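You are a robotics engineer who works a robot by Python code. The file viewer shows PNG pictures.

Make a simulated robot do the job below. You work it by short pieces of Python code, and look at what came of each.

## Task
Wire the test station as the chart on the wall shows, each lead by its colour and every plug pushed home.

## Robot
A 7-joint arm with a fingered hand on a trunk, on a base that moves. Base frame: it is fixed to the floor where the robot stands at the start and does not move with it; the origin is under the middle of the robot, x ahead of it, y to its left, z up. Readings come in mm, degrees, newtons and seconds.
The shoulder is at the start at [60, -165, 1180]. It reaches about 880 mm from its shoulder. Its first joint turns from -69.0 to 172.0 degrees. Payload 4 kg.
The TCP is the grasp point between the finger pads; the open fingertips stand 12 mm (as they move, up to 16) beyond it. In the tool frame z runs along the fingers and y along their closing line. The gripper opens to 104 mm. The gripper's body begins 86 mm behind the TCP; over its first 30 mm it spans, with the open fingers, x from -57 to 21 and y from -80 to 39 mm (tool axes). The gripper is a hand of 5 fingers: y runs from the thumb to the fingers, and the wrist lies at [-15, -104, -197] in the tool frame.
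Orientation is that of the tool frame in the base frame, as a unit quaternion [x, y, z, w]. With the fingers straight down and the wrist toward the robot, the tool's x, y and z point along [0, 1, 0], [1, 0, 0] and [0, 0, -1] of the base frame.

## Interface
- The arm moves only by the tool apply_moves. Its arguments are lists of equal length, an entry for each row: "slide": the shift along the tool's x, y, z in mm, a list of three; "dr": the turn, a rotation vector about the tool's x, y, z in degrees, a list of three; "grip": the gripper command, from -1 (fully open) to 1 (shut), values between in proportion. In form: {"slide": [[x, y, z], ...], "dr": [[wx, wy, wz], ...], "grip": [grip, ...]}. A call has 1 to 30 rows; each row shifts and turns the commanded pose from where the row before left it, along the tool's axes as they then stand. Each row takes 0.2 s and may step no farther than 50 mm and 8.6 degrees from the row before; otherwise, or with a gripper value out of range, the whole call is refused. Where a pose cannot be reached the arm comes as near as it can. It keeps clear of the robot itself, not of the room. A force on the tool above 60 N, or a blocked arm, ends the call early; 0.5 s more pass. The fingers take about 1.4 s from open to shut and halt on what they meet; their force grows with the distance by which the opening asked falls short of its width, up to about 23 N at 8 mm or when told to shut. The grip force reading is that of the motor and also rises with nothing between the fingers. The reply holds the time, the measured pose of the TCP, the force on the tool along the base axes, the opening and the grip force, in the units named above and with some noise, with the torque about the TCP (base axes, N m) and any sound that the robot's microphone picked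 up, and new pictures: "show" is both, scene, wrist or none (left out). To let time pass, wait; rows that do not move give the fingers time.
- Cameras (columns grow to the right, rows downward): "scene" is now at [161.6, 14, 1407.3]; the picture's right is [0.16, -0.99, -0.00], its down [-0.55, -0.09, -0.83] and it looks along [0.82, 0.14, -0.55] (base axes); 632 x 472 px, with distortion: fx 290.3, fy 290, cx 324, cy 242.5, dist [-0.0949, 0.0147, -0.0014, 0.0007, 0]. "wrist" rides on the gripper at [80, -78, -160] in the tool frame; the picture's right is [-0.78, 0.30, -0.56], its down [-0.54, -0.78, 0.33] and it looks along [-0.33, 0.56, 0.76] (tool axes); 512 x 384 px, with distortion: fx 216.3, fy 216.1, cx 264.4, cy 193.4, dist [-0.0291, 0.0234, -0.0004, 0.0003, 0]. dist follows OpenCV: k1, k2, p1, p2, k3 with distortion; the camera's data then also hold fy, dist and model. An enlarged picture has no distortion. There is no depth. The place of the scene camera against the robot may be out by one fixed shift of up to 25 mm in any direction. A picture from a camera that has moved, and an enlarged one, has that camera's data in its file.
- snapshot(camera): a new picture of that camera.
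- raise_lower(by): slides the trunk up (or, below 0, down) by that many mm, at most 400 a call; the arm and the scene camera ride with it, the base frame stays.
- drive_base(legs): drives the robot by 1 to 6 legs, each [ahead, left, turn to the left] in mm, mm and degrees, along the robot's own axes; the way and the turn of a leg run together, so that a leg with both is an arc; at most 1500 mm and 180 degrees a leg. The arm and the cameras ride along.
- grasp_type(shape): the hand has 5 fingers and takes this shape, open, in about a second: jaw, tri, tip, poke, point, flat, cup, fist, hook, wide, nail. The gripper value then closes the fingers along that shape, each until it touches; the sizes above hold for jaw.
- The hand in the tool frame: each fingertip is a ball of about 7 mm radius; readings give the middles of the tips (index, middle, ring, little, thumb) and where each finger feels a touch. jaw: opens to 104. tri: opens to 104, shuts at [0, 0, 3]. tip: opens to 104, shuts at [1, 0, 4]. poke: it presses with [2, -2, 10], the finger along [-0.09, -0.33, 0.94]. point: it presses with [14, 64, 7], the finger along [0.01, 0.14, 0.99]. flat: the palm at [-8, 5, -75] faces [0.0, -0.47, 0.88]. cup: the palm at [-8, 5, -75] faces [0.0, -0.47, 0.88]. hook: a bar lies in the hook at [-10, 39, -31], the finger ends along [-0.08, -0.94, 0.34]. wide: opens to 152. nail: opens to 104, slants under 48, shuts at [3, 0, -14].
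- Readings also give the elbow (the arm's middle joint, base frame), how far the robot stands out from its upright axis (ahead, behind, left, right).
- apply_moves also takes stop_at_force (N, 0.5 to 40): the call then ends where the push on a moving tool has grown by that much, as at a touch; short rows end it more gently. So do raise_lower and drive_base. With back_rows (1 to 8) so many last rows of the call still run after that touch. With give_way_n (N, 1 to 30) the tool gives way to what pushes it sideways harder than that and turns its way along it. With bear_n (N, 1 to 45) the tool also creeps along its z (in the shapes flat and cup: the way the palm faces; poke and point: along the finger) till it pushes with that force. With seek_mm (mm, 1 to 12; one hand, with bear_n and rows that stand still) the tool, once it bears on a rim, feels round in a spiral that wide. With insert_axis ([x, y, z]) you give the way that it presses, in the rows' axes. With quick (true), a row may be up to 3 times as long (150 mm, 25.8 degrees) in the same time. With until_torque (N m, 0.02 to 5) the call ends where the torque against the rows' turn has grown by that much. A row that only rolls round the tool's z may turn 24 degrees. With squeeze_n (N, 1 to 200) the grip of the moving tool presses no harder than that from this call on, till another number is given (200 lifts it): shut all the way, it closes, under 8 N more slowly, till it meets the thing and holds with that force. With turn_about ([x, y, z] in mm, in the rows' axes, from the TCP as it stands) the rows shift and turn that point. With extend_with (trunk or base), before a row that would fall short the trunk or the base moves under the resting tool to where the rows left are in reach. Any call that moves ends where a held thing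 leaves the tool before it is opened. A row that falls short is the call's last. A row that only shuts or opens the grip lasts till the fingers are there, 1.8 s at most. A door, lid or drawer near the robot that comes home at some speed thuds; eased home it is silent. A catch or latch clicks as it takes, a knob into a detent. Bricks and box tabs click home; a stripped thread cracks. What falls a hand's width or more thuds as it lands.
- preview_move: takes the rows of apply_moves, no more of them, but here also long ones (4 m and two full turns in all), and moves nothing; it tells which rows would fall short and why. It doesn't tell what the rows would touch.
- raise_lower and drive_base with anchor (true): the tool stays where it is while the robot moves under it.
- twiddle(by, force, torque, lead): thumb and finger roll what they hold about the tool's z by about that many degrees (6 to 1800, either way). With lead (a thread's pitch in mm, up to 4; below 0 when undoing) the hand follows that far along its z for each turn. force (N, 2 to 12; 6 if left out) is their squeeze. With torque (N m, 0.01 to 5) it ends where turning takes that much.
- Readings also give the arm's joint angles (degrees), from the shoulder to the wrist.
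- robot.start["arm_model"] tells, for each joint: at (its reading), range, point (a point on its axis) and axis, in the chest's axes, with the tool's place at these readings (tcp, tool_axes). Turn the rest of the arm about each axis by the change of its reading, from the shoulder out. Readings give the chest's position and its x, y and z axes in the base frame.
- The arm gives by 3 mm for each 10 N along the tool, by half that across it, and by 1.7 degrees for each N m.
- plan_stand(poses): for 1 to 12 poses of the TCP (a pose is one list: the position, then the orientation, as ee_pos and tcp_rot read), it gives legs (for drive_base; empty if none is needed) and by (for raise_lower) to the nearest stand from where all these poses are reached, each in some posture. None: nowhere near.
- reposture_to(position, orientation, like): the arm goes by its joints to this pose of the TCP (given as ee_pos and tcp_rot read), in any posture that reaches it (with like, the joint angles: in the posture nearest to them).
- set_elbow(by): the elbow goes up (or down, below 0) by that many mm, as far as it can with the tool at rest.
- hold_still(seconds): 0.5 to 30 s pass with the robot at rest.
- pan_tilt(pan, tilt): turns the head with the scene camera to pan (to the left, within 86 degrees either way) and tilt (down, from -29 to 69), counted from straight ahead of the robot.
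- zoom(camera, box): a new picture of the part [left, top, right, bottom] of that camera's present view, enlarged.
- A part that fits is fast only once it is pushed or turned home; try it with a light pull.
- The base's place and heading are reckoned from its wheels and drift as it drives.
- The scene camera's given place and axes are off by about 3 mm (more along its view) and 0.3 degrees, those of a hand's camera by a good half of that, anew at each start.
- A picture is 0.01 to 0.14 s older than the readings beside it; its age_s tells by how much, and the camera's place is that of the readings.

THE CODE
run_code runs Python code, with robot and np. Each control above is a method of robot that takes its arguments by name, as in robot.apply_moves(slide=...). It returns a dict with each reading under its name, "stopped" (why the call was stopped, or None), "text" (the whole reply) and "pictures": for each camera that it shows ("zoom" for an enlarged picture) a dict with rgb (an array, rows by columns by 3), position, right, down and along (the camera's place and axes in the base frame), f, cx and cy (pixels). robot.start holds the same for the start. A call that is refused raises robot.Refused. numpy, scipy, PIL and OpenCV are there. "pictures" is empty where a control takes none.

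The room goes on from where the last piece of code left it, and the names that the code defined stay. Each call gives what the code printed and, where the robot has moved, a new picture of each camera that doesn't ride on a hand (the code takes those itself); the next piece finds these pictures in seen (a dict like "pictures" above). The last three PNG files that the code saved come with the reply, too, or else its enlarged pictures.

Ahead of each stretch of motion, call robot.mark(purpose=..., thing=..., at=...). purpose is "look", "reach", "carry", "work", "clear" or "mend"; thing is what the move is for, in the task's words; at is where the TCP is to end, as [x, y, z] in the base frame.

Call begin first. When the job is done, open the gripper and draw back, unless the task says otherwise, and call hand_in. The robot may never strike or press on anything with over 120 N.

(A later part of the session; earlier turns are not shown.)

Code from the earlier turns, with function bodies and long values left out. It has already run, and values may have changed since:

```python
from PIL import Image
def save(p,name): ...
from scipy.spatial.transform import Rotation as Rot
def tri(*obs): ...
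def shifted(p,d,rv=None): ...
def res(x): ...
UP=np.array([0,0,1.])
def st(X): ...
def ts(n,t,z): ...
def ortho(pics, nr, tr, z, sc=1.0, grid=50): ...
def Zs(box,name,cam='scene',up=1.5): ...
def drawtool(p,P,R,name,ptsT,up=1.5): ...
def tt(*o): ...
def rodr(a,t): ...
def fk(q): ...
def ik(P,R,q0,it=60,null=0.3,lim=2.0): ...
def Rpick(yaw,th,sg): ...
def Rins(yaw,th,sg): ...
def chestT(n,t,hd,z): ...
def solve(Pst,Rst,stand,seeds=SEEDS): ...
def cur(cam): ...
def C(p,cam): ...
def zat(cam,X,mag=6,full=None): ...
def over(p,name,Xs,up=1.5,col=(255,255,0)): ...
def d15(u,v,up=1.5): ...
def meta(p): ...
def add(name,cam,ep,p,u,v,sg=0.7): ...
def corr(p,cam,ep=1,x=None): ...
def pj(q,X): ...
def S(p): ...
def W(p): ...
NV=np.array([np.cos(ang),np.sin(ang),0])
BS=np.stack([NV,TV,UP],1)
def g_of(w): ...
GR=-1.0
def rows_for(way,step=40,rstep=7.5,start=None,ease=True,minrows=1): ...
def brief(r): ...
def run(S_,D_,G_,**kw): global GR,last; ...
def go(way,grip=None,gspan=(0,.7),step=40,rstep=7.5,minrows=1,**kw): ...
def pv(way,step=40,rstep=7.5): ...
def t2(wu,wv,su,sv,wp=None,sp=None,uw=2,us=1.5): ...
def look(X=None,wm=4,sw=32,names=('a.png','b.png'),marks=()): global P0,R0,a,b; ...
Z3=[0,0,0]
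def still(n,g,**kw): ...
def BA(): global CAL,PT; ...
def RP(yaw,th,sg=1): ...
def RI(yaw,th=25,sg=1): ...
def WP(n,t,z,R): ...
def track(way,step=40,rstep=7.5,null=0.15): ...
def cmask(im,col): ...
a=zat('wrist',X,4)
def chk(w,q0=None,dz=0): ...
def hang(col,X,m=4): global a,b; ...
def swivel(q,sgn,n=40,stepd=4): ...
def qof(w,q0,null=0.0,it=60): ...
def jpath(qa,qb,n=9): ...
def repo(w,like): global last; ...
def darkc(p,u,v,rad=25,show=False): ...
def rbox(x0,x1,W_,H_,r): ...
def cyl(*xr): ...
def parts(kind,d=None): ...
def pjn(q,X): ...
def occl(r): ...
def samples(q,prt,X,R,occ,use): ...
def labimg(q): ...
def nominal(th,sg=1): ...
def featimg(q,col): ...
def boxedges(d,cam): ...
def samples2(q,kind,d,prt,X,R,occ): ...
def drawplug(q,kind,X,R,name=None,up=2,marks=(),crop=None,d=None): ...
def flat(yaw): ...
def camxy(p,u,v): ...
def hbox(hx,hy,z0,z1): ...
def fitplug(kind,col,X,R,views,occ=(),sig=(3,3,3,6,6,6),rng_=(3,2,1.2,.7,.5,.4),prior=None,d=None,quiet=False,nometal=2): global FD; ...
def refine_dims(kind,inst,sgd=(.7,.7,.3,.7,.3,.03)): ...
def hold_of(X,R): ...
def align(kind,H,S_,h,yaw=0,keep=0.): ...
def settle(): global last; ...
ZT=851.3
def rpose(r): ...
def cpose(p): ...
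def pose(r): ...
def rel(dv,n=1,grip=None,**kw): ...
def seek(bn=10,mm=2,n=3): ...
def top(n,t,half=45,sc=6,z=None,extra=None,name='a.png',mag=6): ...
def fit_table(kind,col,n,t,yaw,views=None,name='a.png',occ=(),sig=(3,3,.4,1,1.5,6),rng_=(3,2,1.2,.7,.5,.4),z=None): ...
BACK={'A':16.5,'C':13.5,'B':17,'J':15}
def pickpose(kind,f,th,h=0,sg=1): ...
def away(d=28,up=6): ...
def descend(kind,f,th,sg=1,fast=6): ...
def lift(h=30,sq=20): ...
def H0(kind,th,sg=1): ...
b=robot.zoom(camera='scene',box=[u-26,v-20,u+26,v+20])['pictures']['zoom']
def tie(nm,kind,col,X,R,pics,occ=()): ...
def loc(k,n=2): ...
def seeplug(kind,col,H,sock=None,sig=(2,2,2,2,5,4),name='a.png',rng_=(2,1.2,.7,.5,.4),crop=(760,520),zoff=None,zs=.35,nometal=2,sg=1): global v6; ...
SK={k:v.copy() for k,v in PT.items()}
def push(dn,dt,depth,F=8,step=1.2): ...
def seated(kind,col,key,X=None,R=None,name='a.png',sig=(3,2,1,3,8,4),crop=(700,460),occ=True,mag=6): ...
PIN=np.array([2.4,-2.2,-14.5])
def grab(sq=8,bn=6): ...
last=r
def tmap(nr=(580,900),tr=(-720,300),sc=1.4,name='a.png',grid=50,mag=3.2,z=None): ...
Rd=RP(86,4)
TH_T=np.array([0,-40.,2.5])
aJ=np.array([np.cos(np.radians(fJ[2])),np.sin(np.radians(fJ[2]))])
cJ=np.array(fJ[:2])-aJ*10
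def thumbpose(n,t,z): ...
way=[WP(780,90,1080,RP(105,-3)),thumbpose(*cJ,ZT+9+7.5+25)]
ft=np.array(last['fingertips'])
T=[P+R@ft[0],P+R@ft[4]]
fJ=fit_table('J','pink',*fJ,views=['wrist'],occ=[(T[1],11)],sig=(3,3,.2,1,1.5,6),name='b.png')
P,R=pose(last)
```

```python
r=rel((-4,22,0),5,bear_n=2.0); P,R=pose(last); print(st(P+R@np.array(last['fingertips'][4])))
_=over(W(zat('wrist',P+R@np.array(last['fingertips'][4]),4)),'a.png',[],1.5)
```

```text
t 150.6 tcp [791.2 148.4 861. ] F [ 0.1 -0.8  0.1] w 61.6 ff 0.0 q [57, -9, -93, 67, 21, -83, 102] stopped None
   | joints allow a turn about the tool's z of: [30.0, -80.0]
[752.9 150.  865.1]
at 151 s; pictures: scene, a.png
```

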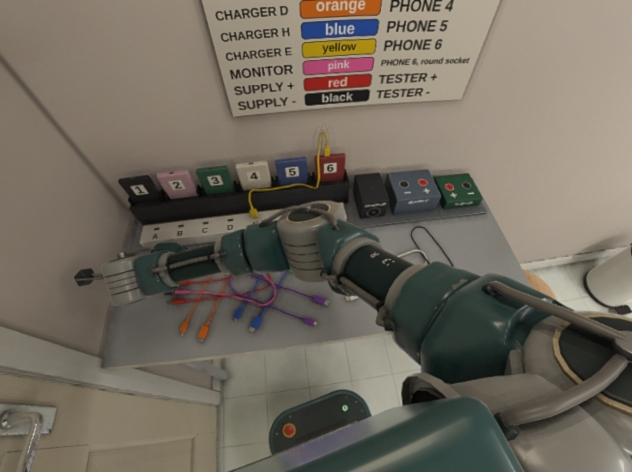

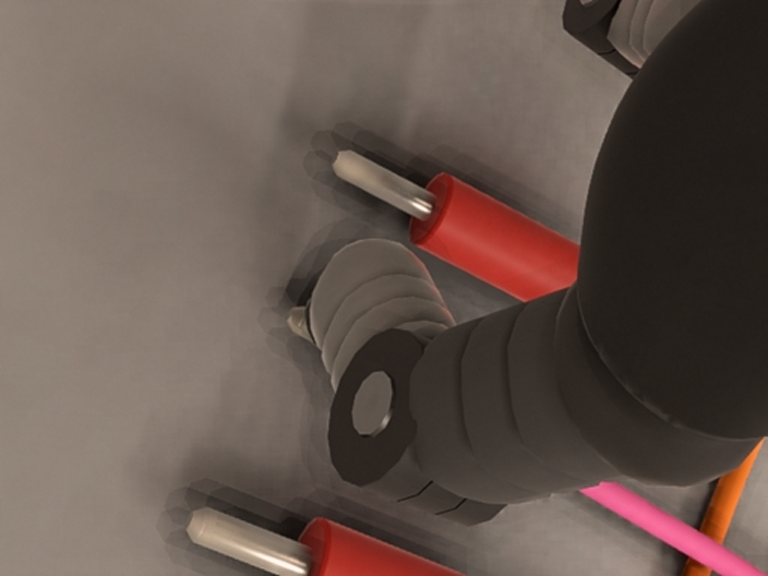

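```python
R_=rpose(last)[1]; L=[(0,0,12),(3,-3,6),(3,-6,2),(3,-6,0)]
r=run([R_.T@(BS@np.array(d,float)) for d in L],[Z3]*4,[GR,g_of(72),g_of(84),g_of(92)]); settle(); print(last['fingertips'])
P,R=pose(last); ft=np.array(last['fingertips']); T=[P+R@ft[0],P+R@ft[4]]; print(st(T[0]),st(T[1]))
p=W(zat('wrist',ts(745,135,860),3.5)); over(p,'a.png',T,2)
Image.fromarray(ortho([p],(700,790),(80,190),856,6,10)).save('b.png')
```

```text
t 152.2 tcp [799.9 132.9 879.7] F [0.1 0.4 0. ] w 89.3 ff 0.1 q [58, -5, -91, 72, 22, -85, 101] stopped None
   | joints allow a turn about the tool's z of: [40.0, -80.0]
[[0.5, 53.4, 4.1], [-8.0, -4.1, -48.0], [-23.9, -6.8, -55.4], [-36.8, -8.3, -61.7], [0.0, -53.7, 3.0]]
[852.8 131.1 876.1] [745.9 137.5 876.8]
at 153 s; pictures: scene, a.png, b.png
```

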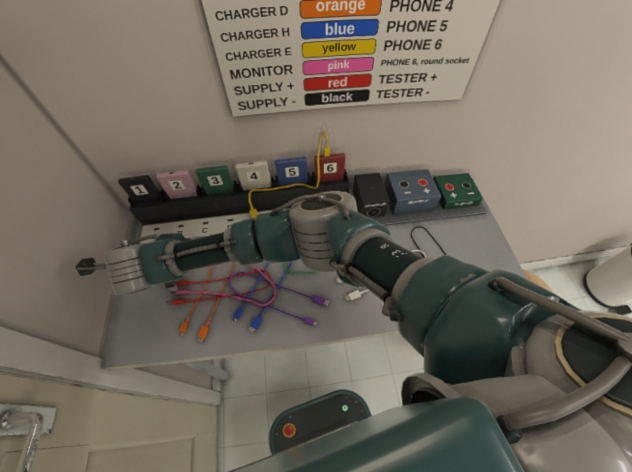

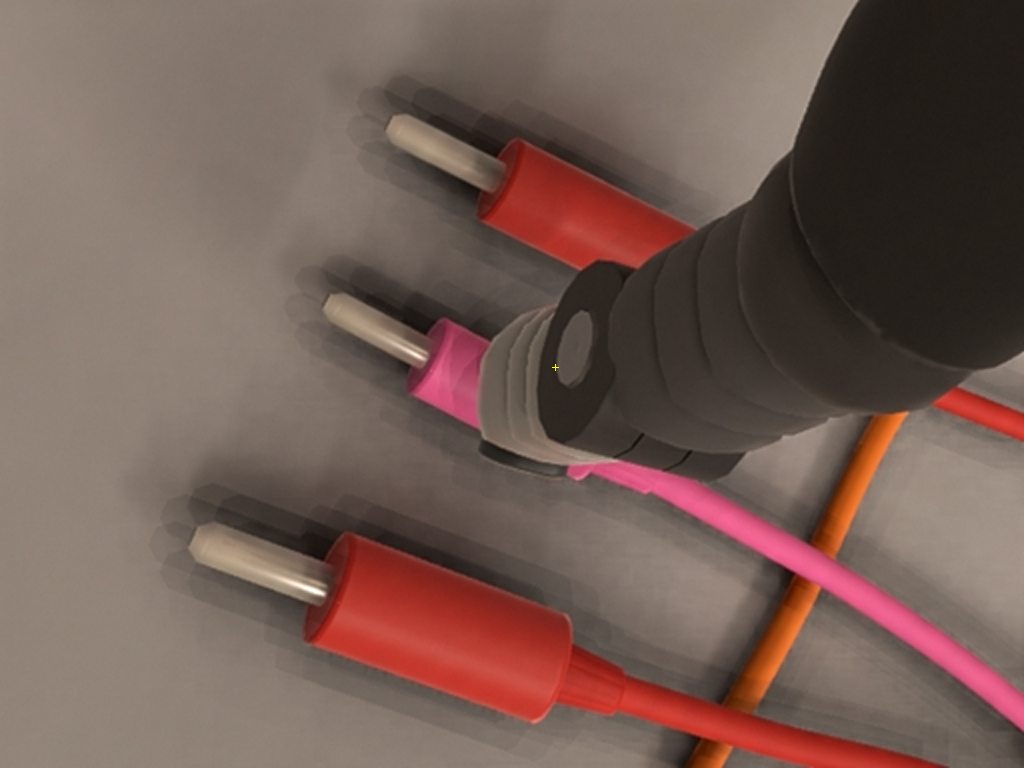

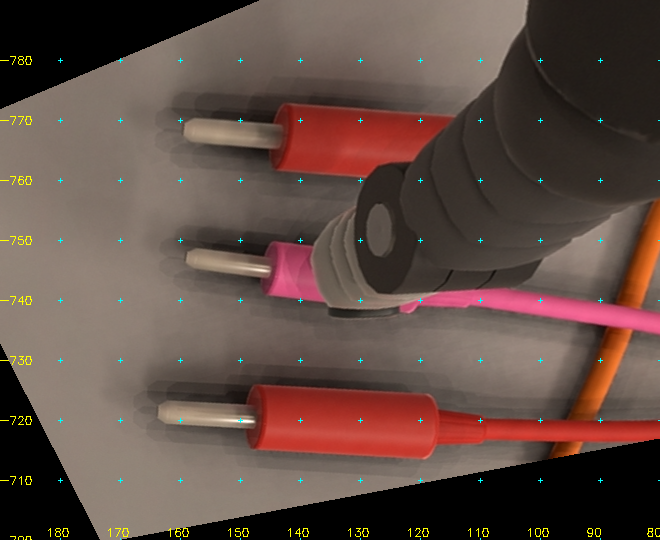

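```python
r=rel((0,0,-12),8,stop_at_force=2); P,R=pose(last); print(st(P+R@np.array(last['fingertips'][4])))
r=rel((1.5,25,0),5,bear_n=2.0); P,R=pose(last); print(st(P+R@np.array(last['fingertips'][4])))
p=W(zat('wrist',ts(745,150,860),3.5)); Image.fromarray(ortho([p],(700,790),(90,200),856,6,10)).save('b.png')
```

```text
t 154.7 tcp [800.5 134.9 868.9] F [-0.4 -0.1  0.8] w 89.4 ff 0.0 q [58, -6, -91, 71, 21, -84, 101] stopped None
   | touch: [-, -, -, -, [0.1, -54.0, 8.0]]
   | joints allow a turn about the tool's z of: [40.0, -80.0]
[746.9 138.5 865.8]
t 156.5 tcp [801.8 158.9 867.1] F [ 0.1 -0.5 -0.8] w 91.7 ff 0.1 q [57, -11, -91, 64, 21, -82, 100] stopped None
   | joints allow a turn about the tool's z of: [30.0, -80.0]
[748.3 162.7 864.1]
at 157 s; pictures: scene, b.png
```

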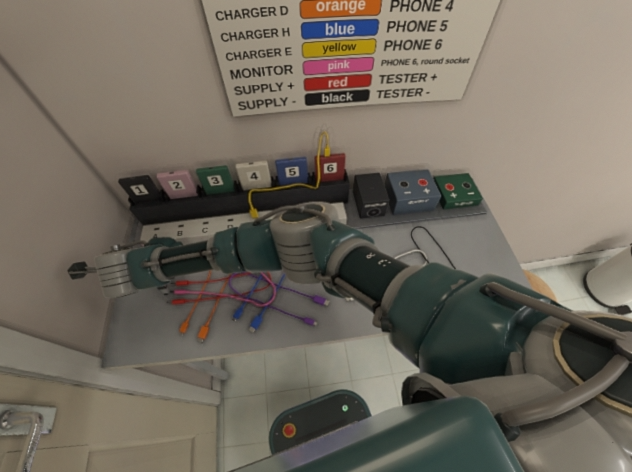

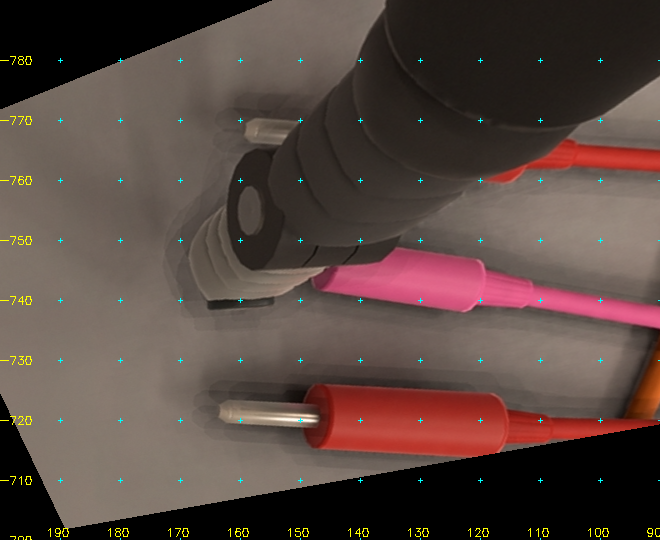

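```python
P,R=pose(last); th0=st(P+R@np.array(last['fingertips'][4]))
def tw(n,t,z): return (P+BS@(np.array([n,t,z])-th0),R)
r=go([tw(747,155,872),tw(744.5,120,872),tw(743.8,111,864.3)],step=12)
P,R=pose(last); th0=st(P+R@np.array(last['fingertips'][4])); print(th0)
pv([tw(747.5,162,864.3),WP(750,180,880,RP(88,4))])
r=go([tw(747.5,161,864.3)],step=8)
p=W(zat('wrist',ts(745,165,860),3.2)); Image.fromarray(ortho([p],(700,790),(110,230),856,6,10)).save('b.png')
```

```text
t 158.9 tcp [797.5 106.8 866.1] F [0.4 0.5 0.3] w 91.8 ff 0.0 q [56, -1, -90, 77, 19, -86, 102] stopped None
   | touch: [-, -, -, -, [1.4, -54.0, 9.7]]
   | joints allow a turn about the tool's z of: [60.0, -80.0]
   rows 6 err [ 0.2 -0.6 -1.5] [0.1 0.1 0. ]
[744.  110.4 862.9]
3 rows: every row is in reach
fingertips at the last pose, as now bent (base frame): [[722.0, 396.0, 863.0], [670.0, 371.0, 914.0], [671.0, 353.0, 920.0], [673.0, 341.0, 926.0], [619.0, 370.0, 864.0]]
t 160.9 tcp [799.6 159.2 869.2] F [-0.4 -0.1  0.3] w 92.0 ff 0.1 q [57, -10, -90, 64, 20, -82, 100] stopped None
   | joints allow a turn about the tool's z of: [30.0, -80.0]
   rows 7 err [-1.4  1.7  1.7] [-0.1 -0.1 -0. ]
at 161 s; pictures: scene, b.png
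```

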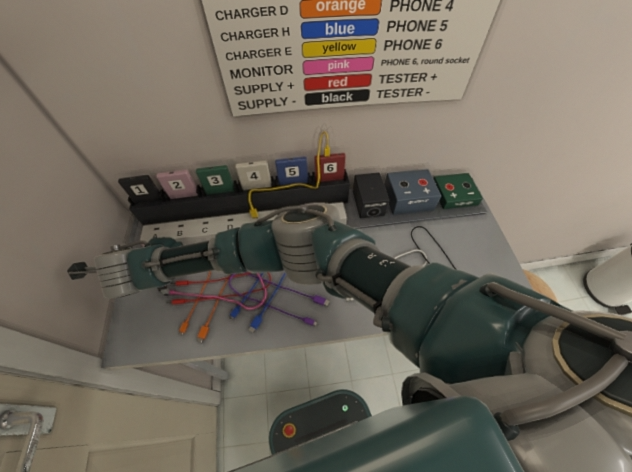

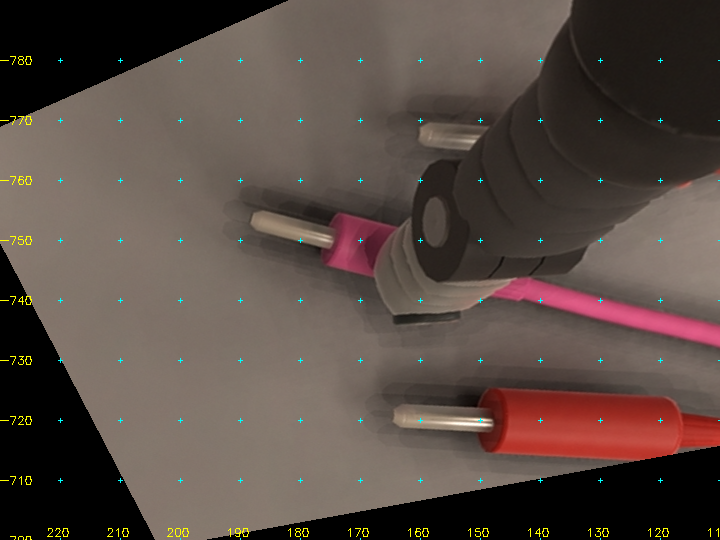

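```python
P,R=pose(last); th0=st(P+R@np.array(last['fingertips'][4])); print(th0)
r=go([tw(745,157,871),tw(743.5,144,870),tw(743.3,141,863)],step=10)
P,R=pose(last); th0=st(P+R@np.array(last['fingertips'][4])); print(th0)
r=go([tw(749,166,862)],step=6)
p=W(zat('wrist',ts(745,175,860),3.2)); Image.fromarray(ortho([p],(700,790),(120,240),856,6,10)).save('b.png')
```

```text
[746.1 162.6 865.8]
t 162.4 tcp [798.3 136.  865.8] F [-0.5  0.   1.6] w 92.0 ff 0.0 q [57, -6, -91, 70, 20, -84, 101] stopped None
   | touch: [-, -, -, -, [0.1, -53.1, 9.7]]
   | joints allow a turn about the tool's z of: [40.0, -80.0]
   rows 3 err [ 1.4 -1.3 -0.4] [ 0.1 -0.   0.1]
[744.7 139.7 862.6]
t 163.7 tcp [801.5 162.6 865.9] F [-0.2 -0.1 -0.2] w 92.9 ff 0.1 q [57, -11, -90, 63, 20, -82, 100] stopped None
   | joints allow a turn about the tool's z of: [20.0, -80.0]
   rows 5 err [-1.1  0.4  0.6] [-0.1  0.  -0.1]
at 164 s; pictures: scene, b.png
```

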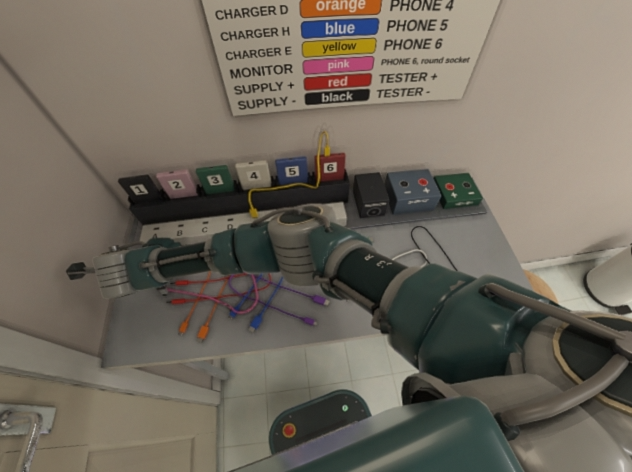

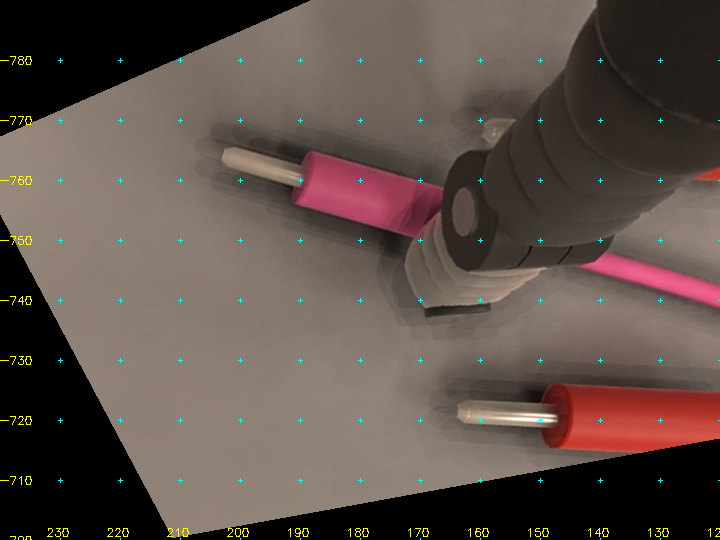

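```python
BACK['J']=13
fJ=(760.3,190,76); P,R=pose(last)
way=[(P+ts(-2,0,20),R),pickpose('J',fJ,2,24)]
pv(way+[pickpose('J',fJ,2,0)])
robot.mark(purpose='reach',thing='pink lead, first plug',at=pickpose('J',fJ,2,0)[0].tolist())
r=go(way,grip=g_of(20),gspan=(.1,.9),step=10,minrows=7); settle(); print(last['fingertips'])
fJ=fit_table('J','pink',*fJ,views=['wrist'],occ=occl(last),sig=(3,3,.1,1,.5,6),name='b.png')
```

```text
3 rows: every row is in reach
fingertips at the last pose, as now bent (base frame): [[732.0, 383.0, 840.0], [676.0, 371.0, 892.0], [673.0, 353.0, 898.0], [673.0, 341.0, 904.0], [624.0, 379.0, 841.0]]
t 166.0 tcp [760. 175. 867.] F [-0.4 -0.2  0. ] w 25.1 ff 0.0 q [55, -18, -90, 58, 19, -91, 108] stopped None
   | joints allow a turn about the tool's z of: [10.0, -90.0]
   rows 8 err [ 1.2 -0.1 -1. ] [0.2 0.  0.2]
[[2.8, 16.1, -13.5], [-8.0, -4.1, -48.0], [-25.0, -7.0, -55.8], [-36.5, -7.8, -62.5], [2.6, -17.7, -16.3]]
fit d [-0.5 -1.7  0.   0.   0.2 -2. ] n 86 med 0.14 px
pink J [761.8 189.1 855.8] yaw 74.0 pitch -0.2 roll 0.0
at 166 s; pictures: scene, b.png
```

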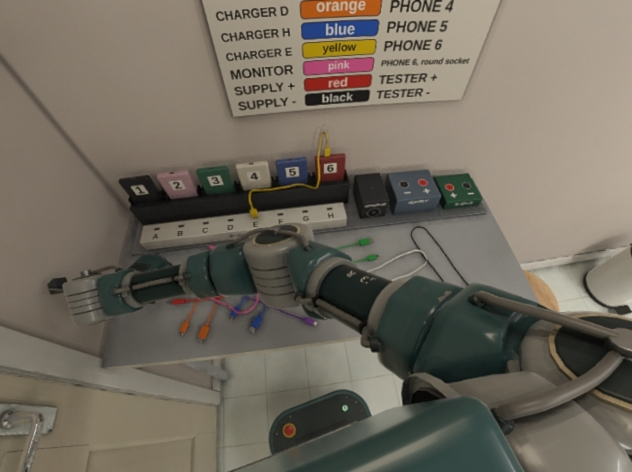

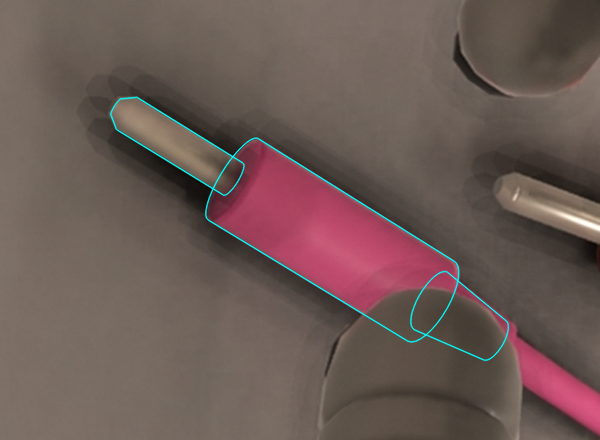

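```python
fJ=(fJ[0],fJ[1],76)
descend('J',fJ,2); grab(5,3); P,R=pose(last); print('pin',st(P+R@PIN))
robot.mark(purpose='carry',thing='pink lead, first plug',at=(SK['P6r']+UP*25).tolist())
lift(40,5); settle(); print(last['fingertips'])
H=seeplug('J','pink',H0('J',2),zs=0,sig=(3,2,2,1,4,4),rng_=(3,2,1.2,.7,.5,.4))
r=robot.hold_still(seconds=2); last=r; brief(r)
H=seeplug('J','pink',H,zs=0,sig=(3,2,2,1,4,4),name='b.png')
```

```text
t 167.3 tcp [757.8 175.9 850.3] F [ 0.2 -0.1  0.5] w 20.9 ff 0.1 q [53, -19, -91, 55, 18, -89, 109] stopped None
   | joints allow a turn about the tool's z of: [10.0, -90.0]
   rows 2 err [-2.5  1.7  0.3] [ 0.2 -0.  -0.3]
t 169.5 tcp [760.  172.8 843.9] F [0.6 1.3 0.9] w 19.9 ff 0.2 q [53, -20, -91, 54, 18, -88, 108] stopped stopped in row 7: the force on the tool changed by as much as was asked; the commanded pose now lies on the row's line, as far along as the tool got
   | touch: [[5.8, 12.7, -6.8], -, -, -, -]
   | joints allow a turn about the tool's z of: [0.0, -90.0]
   | stopped in row 7: the force on the tool changed by as much as was asked; the commanded pose now lies on the row's line, as far along as the tool got
   rows 7 err [-0.4 -1.4  3.8] [-0.3  0.  -0.4]
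pin [758.4 175.3 858.4]
t 171.2 tcp [759.7 173.3 843.5] F [0.2 0.1 1.5] w 4.2 ff 4.7 q [53, -20, -91, 53, 18, -88, 108] stopped None
   | mean force: [0.49, -0.03, 2.3]
   | touch: [[3.4, 5.1, -10.8], -, -, -, [2.7, -5.9, -14.3]]
   | joints allow a turn about the tool's z of: [0.0, -90.0]
[[4.8, 6.8, -14.1], [-8.3, -3.1, -53.4], [-25.2, -7.2, -61.0], [-36.3, -7.9, -66.7], [3.3, -11.7, -16.5]]
pin [758.  175.8 858.1]
t 173.0 tcp [760.5 173.1 882. ] F [ 0.6 -0.3 -0.5] w 2.4 ff 5.1 q [55, -18, -88, 60, 19, -94, 107] stopped None
   | touch: [[4.0, 1.7, -11.1], -, -, -, [2.3, -6.2, -11.7]]
   | joints allow a turn about the tool's z of: [10.0, -100.0]
   rows 6 err [ 0.8 -0.2 -1.6] [ 0.  -0.  -0.1]
[[4.4, 6.9, -12.7], [-7.0, -2.9, -57.3], [-24.5, -5.5, -64.4], [-37.0, -6.2, -70.2], [2.1, -12.1, -15.1]]
fit d [-0.2 -1.2  2.   0.1 -3.5  1. ] n 52 med 0.39 px
in tool [15. -4. -9.] pitch 5.5 back 13.0 | tip [763.8 201.6 890.7] axis n,t deg [15.2 55.1] yaw 55.2 
t 175.5 tcp [760.5 173.5 881.9] F [0.9 0.1 0.1] w 2.5 ff 5.3 q [55, -18, -88, 60, 19, -94, 107] stopped None
   | mean force: [0.12, 0.08, -0.15]
   | touch: [[2.3, 2.5, -9.2], -, -, -, [2.4, -5.8, -12.8]]
fit d [-0.1  0.4  0.7  0.  -1.2  0.4] n 54 med 0.31 px
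in tool [14.8 -3.7 -8.3] pitch 6.8 back 13.0 | tip [764.1 201.3 889.6] axis n,t deg [15.6 54.9] yaw 55.1
at 176 s; pictures: scene, a.png, b.png
```

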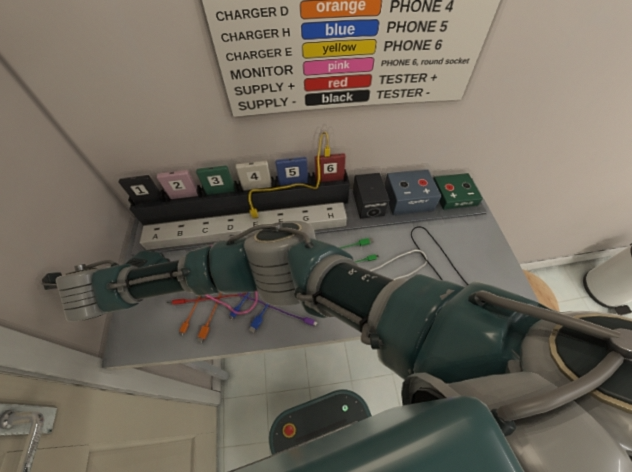

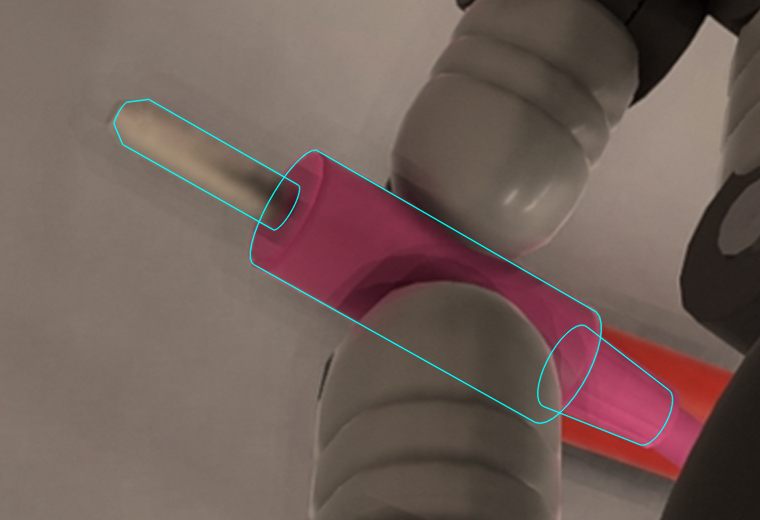

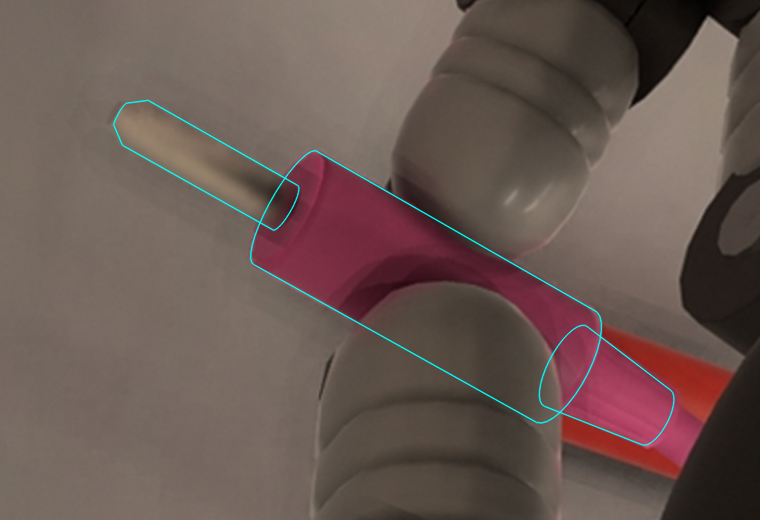

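```python
way=[WP(775,150,1050,RP(95,0)),WP(780,90,1230,RP(130,-8)),WP(740,-20,1310,RP(165,-10)),WP(650,-188,1290,RP(188,-6))]
way2=[WP(655,-188,1262,RP(188,-6)),WP(705,-195,1200,RP(190,-18)),WP(830,-235,1130,RP(196,-50)),WP(960,-277,1075,RI(25,7))]
pv(way); pv(way+way2); track(way+way2)
```

```text
19 rows: every row is in reach
fingertips at the last pose, as now bent (base frame): [[674.0, 8.0, 1288.0], [685.0, 2.0, 1333.0], [700.0, 7.0, 1342.0], [711.0, 11.0, 1349.0], [683.0, -8.0, 1290.0]]
30 rows: every row is in reach
fingertips at the last pose, as now bent (base frame): [[996.0, 11.0, 1073.0], [971.0, -24.0, 1090.0], [969.0, -29.0, 1108.0], [966.0, -33.0, 1121.0], [1007.0, -4.0, 1075.0]]
0 [760. 174. 882.] [ 55. -18. -87.  60.  18. -93. 106.] e0 0 wr [ 654.  179. 1079.] el [ 642. -139. 1120.]
3 [772. 160. 976.] [ 65. -10. -85.  77.  27. -98.  97.] e0 0 wr [ 666.  147. 1173.] el [ 691. -172. 1164.]
6 [ 782.  135. 1088.] [ 82.  -2. -85.  90.  45. -95.  85.] e0 0 wr [ 681.  102. 1285.] el [ 736. -213. 1260.]
9 [ 787.   98. 1197.] [100.   8. -85.  98.  64. -86.  65.] e0 0 wr [ 695.   45. 1394.] el [ 746. -270. 1362.]
12 [ 771.   47. 1265.] [107.  20. -81. 106.  78. -78.  42.] e0 0 wr [ 699.  -31. 1462.] el [ 738. -343. 1402.]
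15 [ 742.  -27. 1296.] [107.  35. -74. 114.  93. -75.  18.] e0 0 wr [ 699. -124. 1493.] el [ 721. -428. 1393.]
18 [ 676. -147. 1289.] [102.  58. -64. 130. 113. -76.  -1.] e0 0 wr [ 665. -251. 1486.] el [ 658. -543. 1355.]
21 [ 664. -186. 1235.] [ 92.  69. -62. 136. 115. -72. -17.] e0 0 wr [ 666. -291. 1432.] el [ 615. -586. 1318.]
24 [ 745. -201. 1165.] [ 77.  77. -66. 136.  96. -55. -39.] e0 0 wr [ 692. -320. 1348.] el [ 574. -612. 1291.]
27 [ 831. -226. 1127.] [ 65.  82. -70. 129.  89. -31. -66.] e0 0 wr [ 729. -363. 1271.] el [ 545. -626. 1282.]
30 [ 913. -251. 1095.] [  34.   76.  -48.  112.  133.  -18. -137.] e0 0 wr [ 785. -412. 1182.] el [ 545. -619. 1233.]
33 [ 972. -269. 1076.] [  12.   41.   -2.   92.  114.  -50. -154.] e0 0 wr [ 841. -445. 1115.] el [ 533. -517. 1059.]
at 176 s; pictures: scene
```

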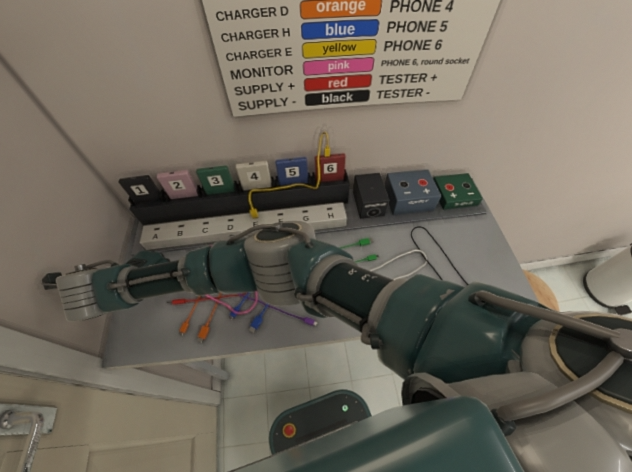

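```python
r=go(way,step=26,rstep=6); r=robot.hold_still(seconds=2.0); last=r; brief(r)
H=seeplug('J','pink',H,zs=0,sig=(3,1.5,1,1,6,4),name='c.png',rng_=(3,2,1.2,.7,.5,.4))
X=hang('pink',ts(705,-185,885),3); P,R=pose(last); print(st(P+R@PIN))
```

```text
t 182.0 tcp [ 654.7 -185.1 1274.6] F [-0.3 -0.2  0.6] w 2.3 ff 5.0 q [83, 59, -41, 133, 117, -85, -8] stopped None
   | touch: [[1.1, 0.5, -8.7], -, -, -, [1.8, -6.5, -10.6]]
   | joints allow a turn about the tool's z of: [40.0, -170.0]
   rows 27 err [ 1.1  0.1 -1.1] [0.3 0.  0.4]
t 184.3 tcp [ 654.6 -185.4 1274.7] F [ 1.   1.3 -0.8] w 2.3 ff 4.9 q [83, 59, -41, 133, 117, -85, -8] stopped None
   | mean force: [0.01, -0.17, -0.24]
   | touch: [[1.1, 1.2, -9.5], -, -, -, [2.0, -7.3, -10.1]]
fit d [ 0.5  0.4 -0.5 -0.   4.3  0.9] n 46 med 1.14 px
in tool [15.4 -3.3 -8.8] pitch 2.5 back 13.1 | tip [ 626.  -192.4 1279.8] axis n,t deg [-56.4  -5.9] yaw 6.0 
[(511, 59), (287, 215)] [ 614.5 -169.6 1230.1] [48.0, 48.0]
[ 651.  -188.2 1288.8]
at 184 s; pictures: scene, c.png, a.png, b.png
```

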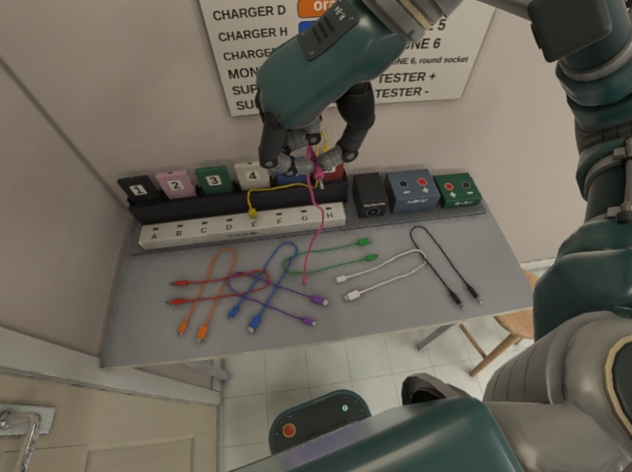

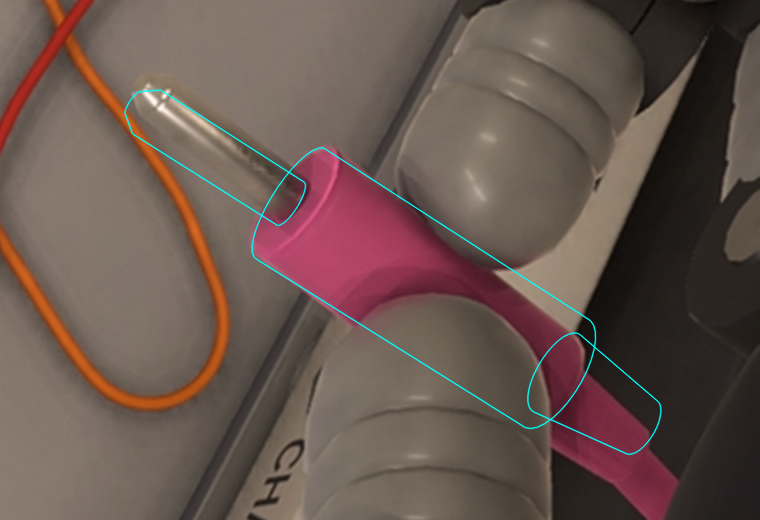

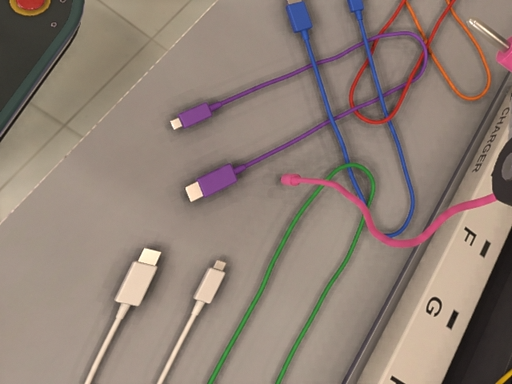

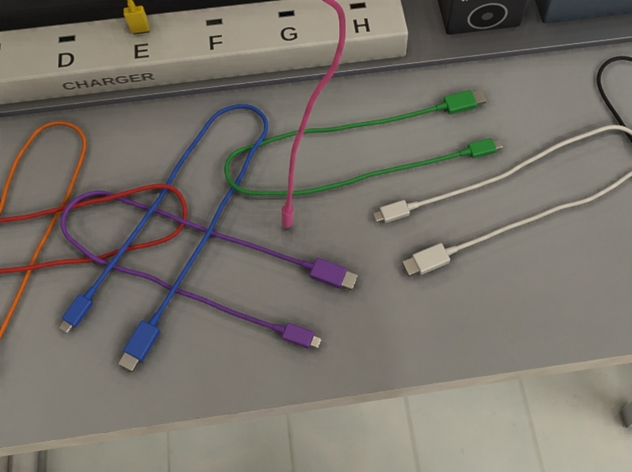

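```python
X,e=tri((W(a),291,180),(S(b),288,216)); print(st(X),e)
def multi(kind,col,H,pitches,views,zo=None,sg=1,name='a.png',back=None):
    P0,R0=pose(last); best=None
    for th in pitches:
        Rt=nominal(th,sg); Rt=Rt@Rot.from_rotvec([0,0,np.arcsin(H[1][1,0])*sg]).as_matrix(); bk=(H[0]-PIN)@H[1][:,0] if back is None else back
        c=H[0]-H[1][:,0]*((H[0]-PIN)@H[1][:,0]); Xt=c+Rt[:,0]*bk
        def pr(X,R): 
            Z=R[:,2]*np.sign(R[:,2]@R0[:,2]); return np.array([((X-(P0+R0@PIN))@Z-zo)/.15])
        X,R=fitplug(kind,col,P0+R0@Xt,R0@Rt,views,occl(last),sig=(3,2,2,1,8,5),quiet=True,prior=pr if zo is not None else None)
        sc=sum(np.sum(w*np.exp(-.5*(np.sum((pjn(q,M@R.T+X)-E)*N,1)/.9)**2)) for q,M,N,E,w,ID in FD)
        Hh=(R0.T@(X-P0),R0.T@R); pt=np.degrees(np.arctan2(Hh[1][2,0],abs(Hh[1][0,0]))); print(th,'->%.1f'%pt,'yaw %.1f'%np.degrees(Hh[1][1,0]),'score %.0f'%sc,Hh[0])
        if best is None or sc>best[0]: best=(sc,X,R,Hh)
    _,X,R,Hh=best
    Image.fromarray(np.hstack([drawplug(q,kind,X,R,up=2 if q['rgb'].shape[1]<600 else 1.2,crop=(700,520) if q['rgb'].shape[1]<600 else (500,520)) for q in views])).save(name)
    return Hh
P,R=pose(last); qw=W(zat('wrist',P+R@PIN,6)); qs=S(zat('scene',P+R@PIN,6))
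H=multi('J','pink',H,(-35,-25,-15,-5),[qw],zo=4.5)
drawplug(qs,'J',P+R@H[0],R@H[1],'b.png',up=1.3);
```

```text
[ 723.1 -163.7  879.7] [0.4, 0.4]
-35 ->-34.4 yaw 3.5 score 2 [ 15.3  -2.5 -17.9]
-25 ->-16.4 yaw 9.1 score 13 [ 16.3  -5.3 -14. ]
-15 ->-7.6 yaw -4.2 score 20 [ 16.1  -4.9 -11.8]
-5 ->-3.6 yaw 1.4 score 23 [ 16.   -4.3 -10.8]
at 184 s; pictures: a.png, b.png
```

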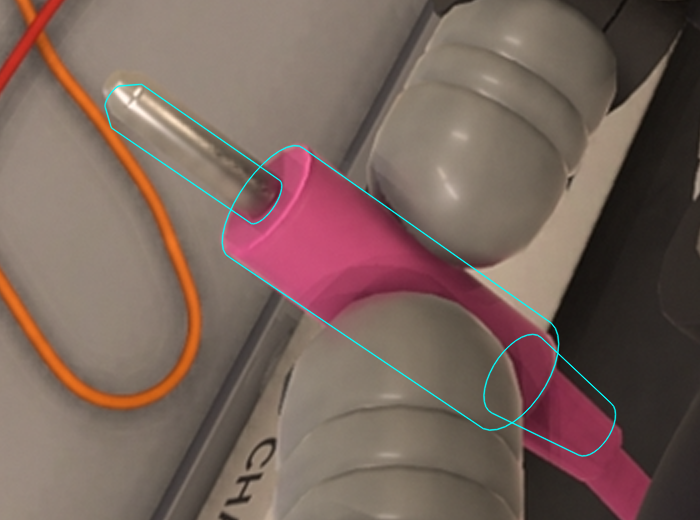

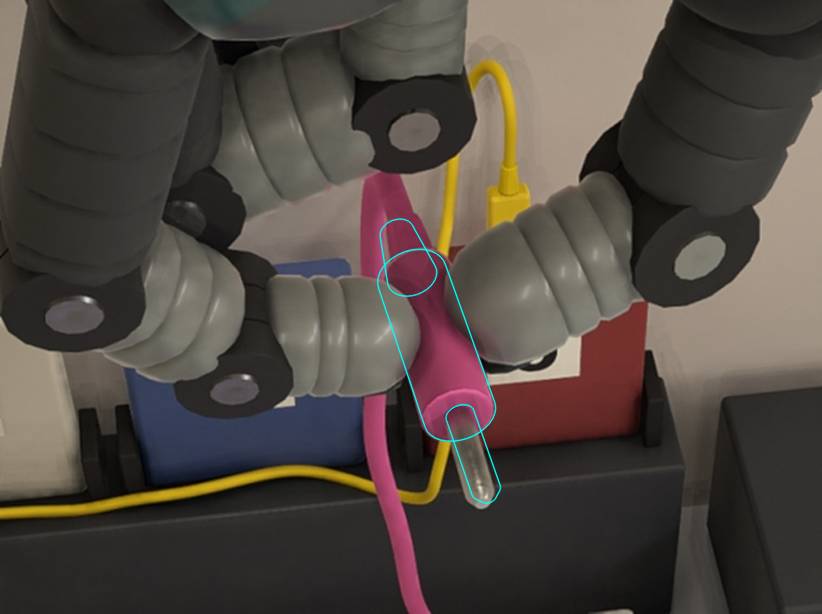

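```python
way=[WP(634,-206,1290,RP(188,-6)),WP(640,-206,1272,RP(188,-6)),WP(695,-205,1200,RP(190,-16)),WP(830,-240,1130,RP(196,-52))]
wend=WP(955,-280,1082,RI(25,3))
pv(way+[wend],step=22,rstep=6)
r=go(way,step=22,rstep=6); settle()
v1=zat('wrist',SK['P6r']+UP*10,3); over(W(v1),'a.png',[SK['P6r'],SK['P6']],2)
save(zat('scene',ts(760,-190,860),3),'b.png')
```

```text
20 rows: every row is in reach
fingertips at the last pose, as now bent (base frame): [[992.0, 3.0, 1081.0], [964.0, -31.0, 1095.0], [962.0, -38.0, 1113.0], [958.0, -42.0, 1125.0], [1003.0, -11.0, 1082.0]]
t 188.3 tcp [ 840.9 -235.9 1123.2] F [-0.5 -0.1 -0.1] w 2.4 ff 5.4 q [42, 81, -48, 129, 84, -30, -68] stopped None
   | touch: [[0.7, 1.5, -9.0], -, -, -, [1.0, -7.5, -11.3]]
   | joints allow a turn about the tool's z of: [10.0, -210.0]
   rows 14 err [-1.  -1.7  0.2] [-0.5 -0.  -0.5]
at 189 s; pictures: scene, a.png, b.png
```

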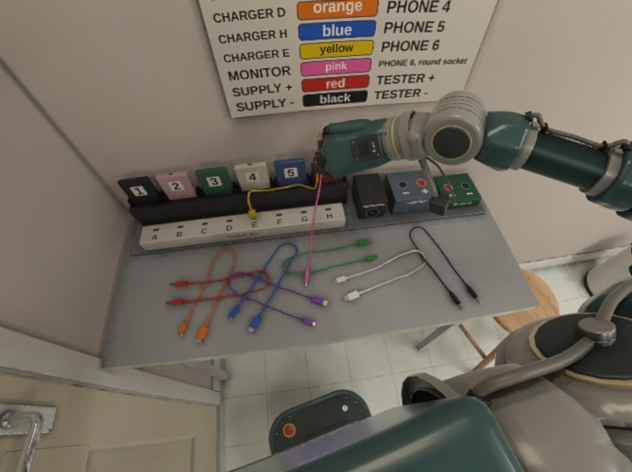

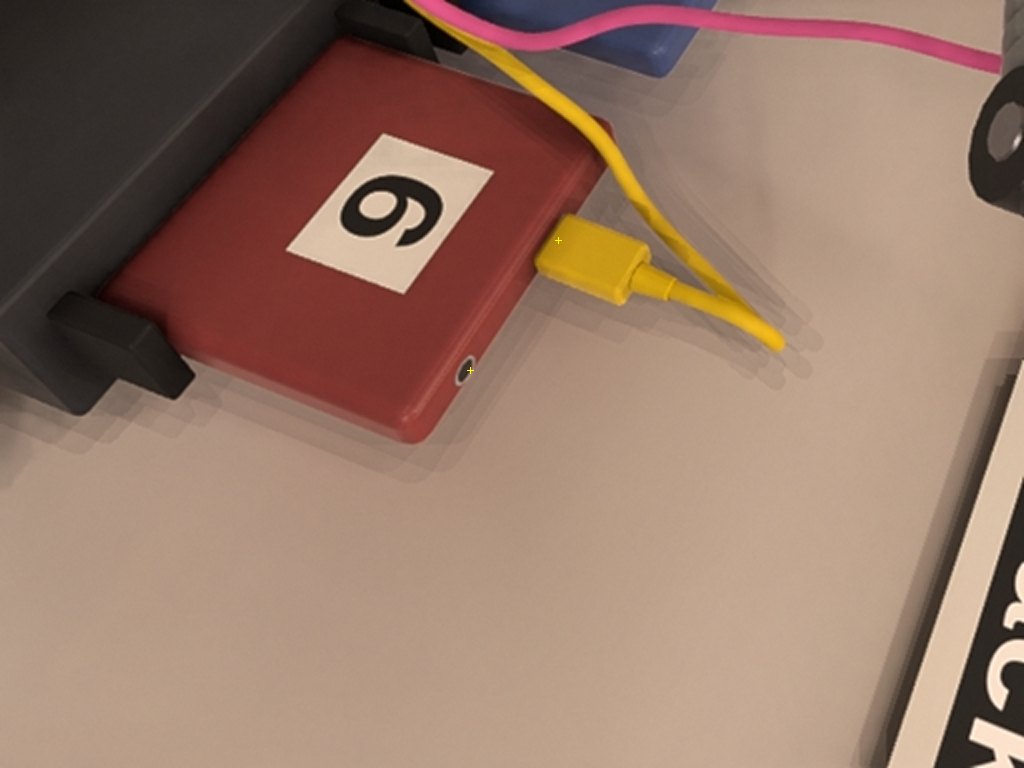

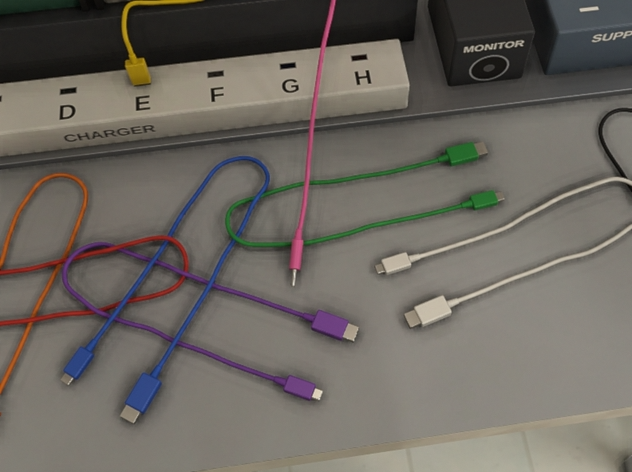

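```python
add('P6r','wrist',1,v1,*d15(466,371,2),1.0); X,e=loc('P6r',3); print(st(X),e)
r=go([WP(958,-280,1072,RI(25,3))],step=22,rstep=6); settle()
P,R=pose(last); qw=W(zat('wrist',P+R@(PIN+[6,0,4]),6))
H=multi('J','pink',H,(-12,-4,4,12),[qw],zo=4.5)
over(W(zat('wrist',SK['P6r']+UP*30,2.2)),'b.png',[SK['P6r'],SK['P6']],2)
save(zat('scene',ts(850,-230,950),2.2),'c.png')
```

```text
[ 968.1 -278.  1016.2] [0.7, 0.2, 0.6]
t 191.4 tcp [ 971.4 -269.9 1073.7] F [ 0.5 -0.1  0.2] w 1.8 ff 4.8 q [12, 50, -13, 93, 133, -40, -169] stopped None
   | touch: [[1.7, 2.0, -9.4], -, -, -, [0.9, -6.2, -11.2]]
   | joints allow a turn about the tool's z of: [150.0, -230.0]
   rows 7 err [1.1 1.9 0.1] [ 0.5 -0.  -0. ]
-12 ->2.9 yaw 1.2 score 35 [15.5 -4.4 -9.4]
-4 ->3.2 yaw 1.3 score 36 [15.5 -4.3 -9.3]
4 ->4.1 yaw 1.7 score 36 [15.4 -4.2 -9.1]
12 ->7.4 yaw 3.2 score 37 [15.3 -3.8 -8.3]
at 196 s; pictures: scene, a.png, b.png, c.png
```

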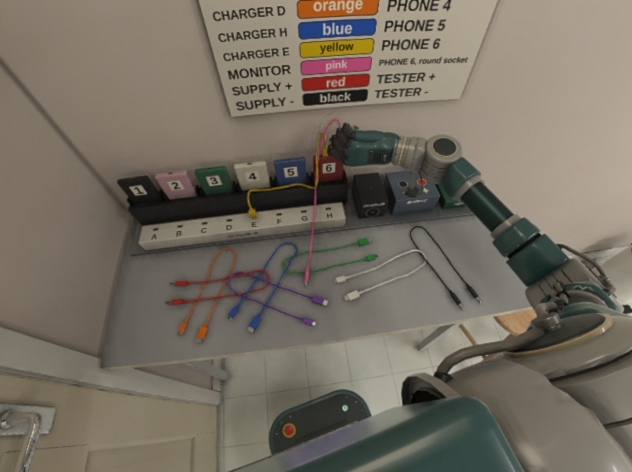

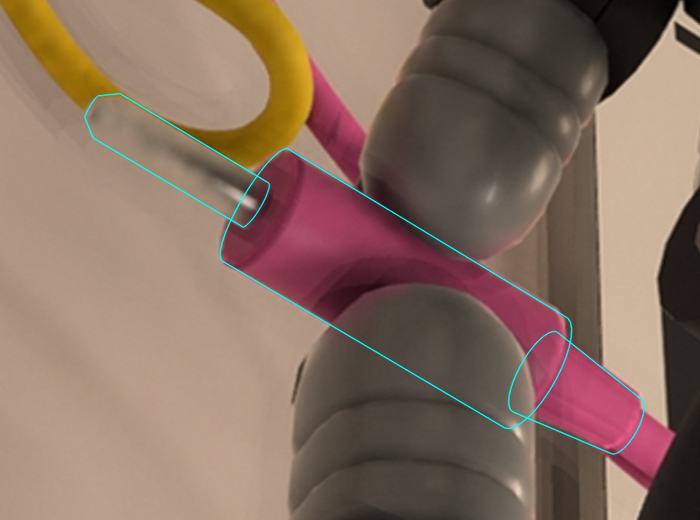

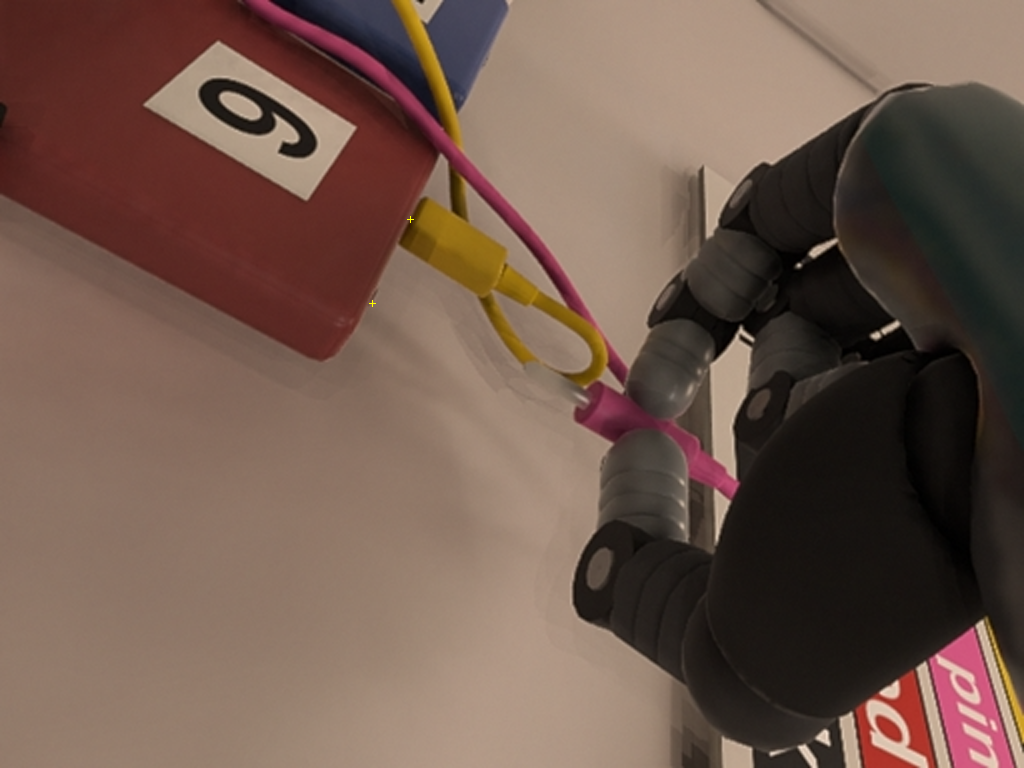

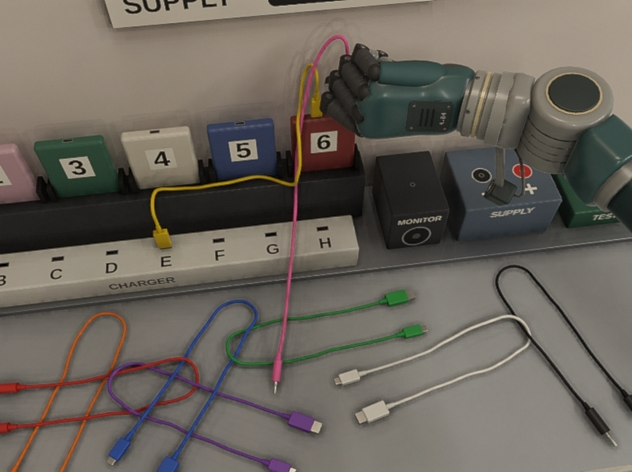

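```python
SK['P6r']=ts(970.2,-277.5,1015.6)
H=seeplug('J','pink',(np.array([15.4,-4.2,-9.1]),nominal(4.5)@Rot.from_rotvec([0,0,np.radians(1.8)]).as_matrix()),SK['P6r'],zoff=4.5,sig=(2,2,2,.3,1.5,3))
w=align('J',H,SK['P6r'],3.5,yaw=25); pv([w,(w[0]-UP*17,w[1])])
r=go([w],step=9,rstep=2); settle()
H=seeplug('J','pink',H,SK['P6r'],zoff=4.5,sig=(2,2,2,.3,1.5,3),name='b.png',crop=(1000,700))
```

```text
fit d [ 0.9  0.8  0.3  0.  -0.8  2.5] n 64 med 0.26 px
in tool [16.2 -3.3 -8.7] pitch 5.3 back 14.2 | tip [ 964.4 -275.6 1044.7] axis n,t deg [0.4 5.2] yaw 24.2 ('tip-socket', array([-5.8,  1.9, 29.1]))
2 rows: every row is in reach
fingertips at the last pose, as now bent (base frame): [[1000.0, 9.0, 1028.0], [973.0, -24.0, 1044.0], [970.0, -29.0, 1062.0], [967.0, -33.0, 1075.0], [1011.0, -6.0, 1029.0]]
t 198.0 tcp [ 977.6 -270.3 1047.2] F [0.  0.  0.7] w 1.8 ff 4.8 q [13, 48, -12, 90, 124, -43, -166] stopped None
   | touch: [[2.7, 0.6, -9.7], -, -, -, [2.5, -6.0, -11.0]]
   | joints allow a turn about the tool's z of: [150.0, -230.0]
   rows 3 err [ 0.  -1.1 -0.3] [-0.3  0.   0.2]
fit d [ 0.   0.   0.3  0.  -1.3  1.2] n 57 med 0.26 px
in tool [16.2 -3.3 -8.4] pitch 6.6 back 14.3 | tip [ 970.7 -278.2 1018.9] axis n,t deg [0.6 1.4] yaw 24.4 ('tip-socket', array([ 0.5, -0.7,  3.3]))
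at 199 s; pictures: scene, a.png, b.png
```

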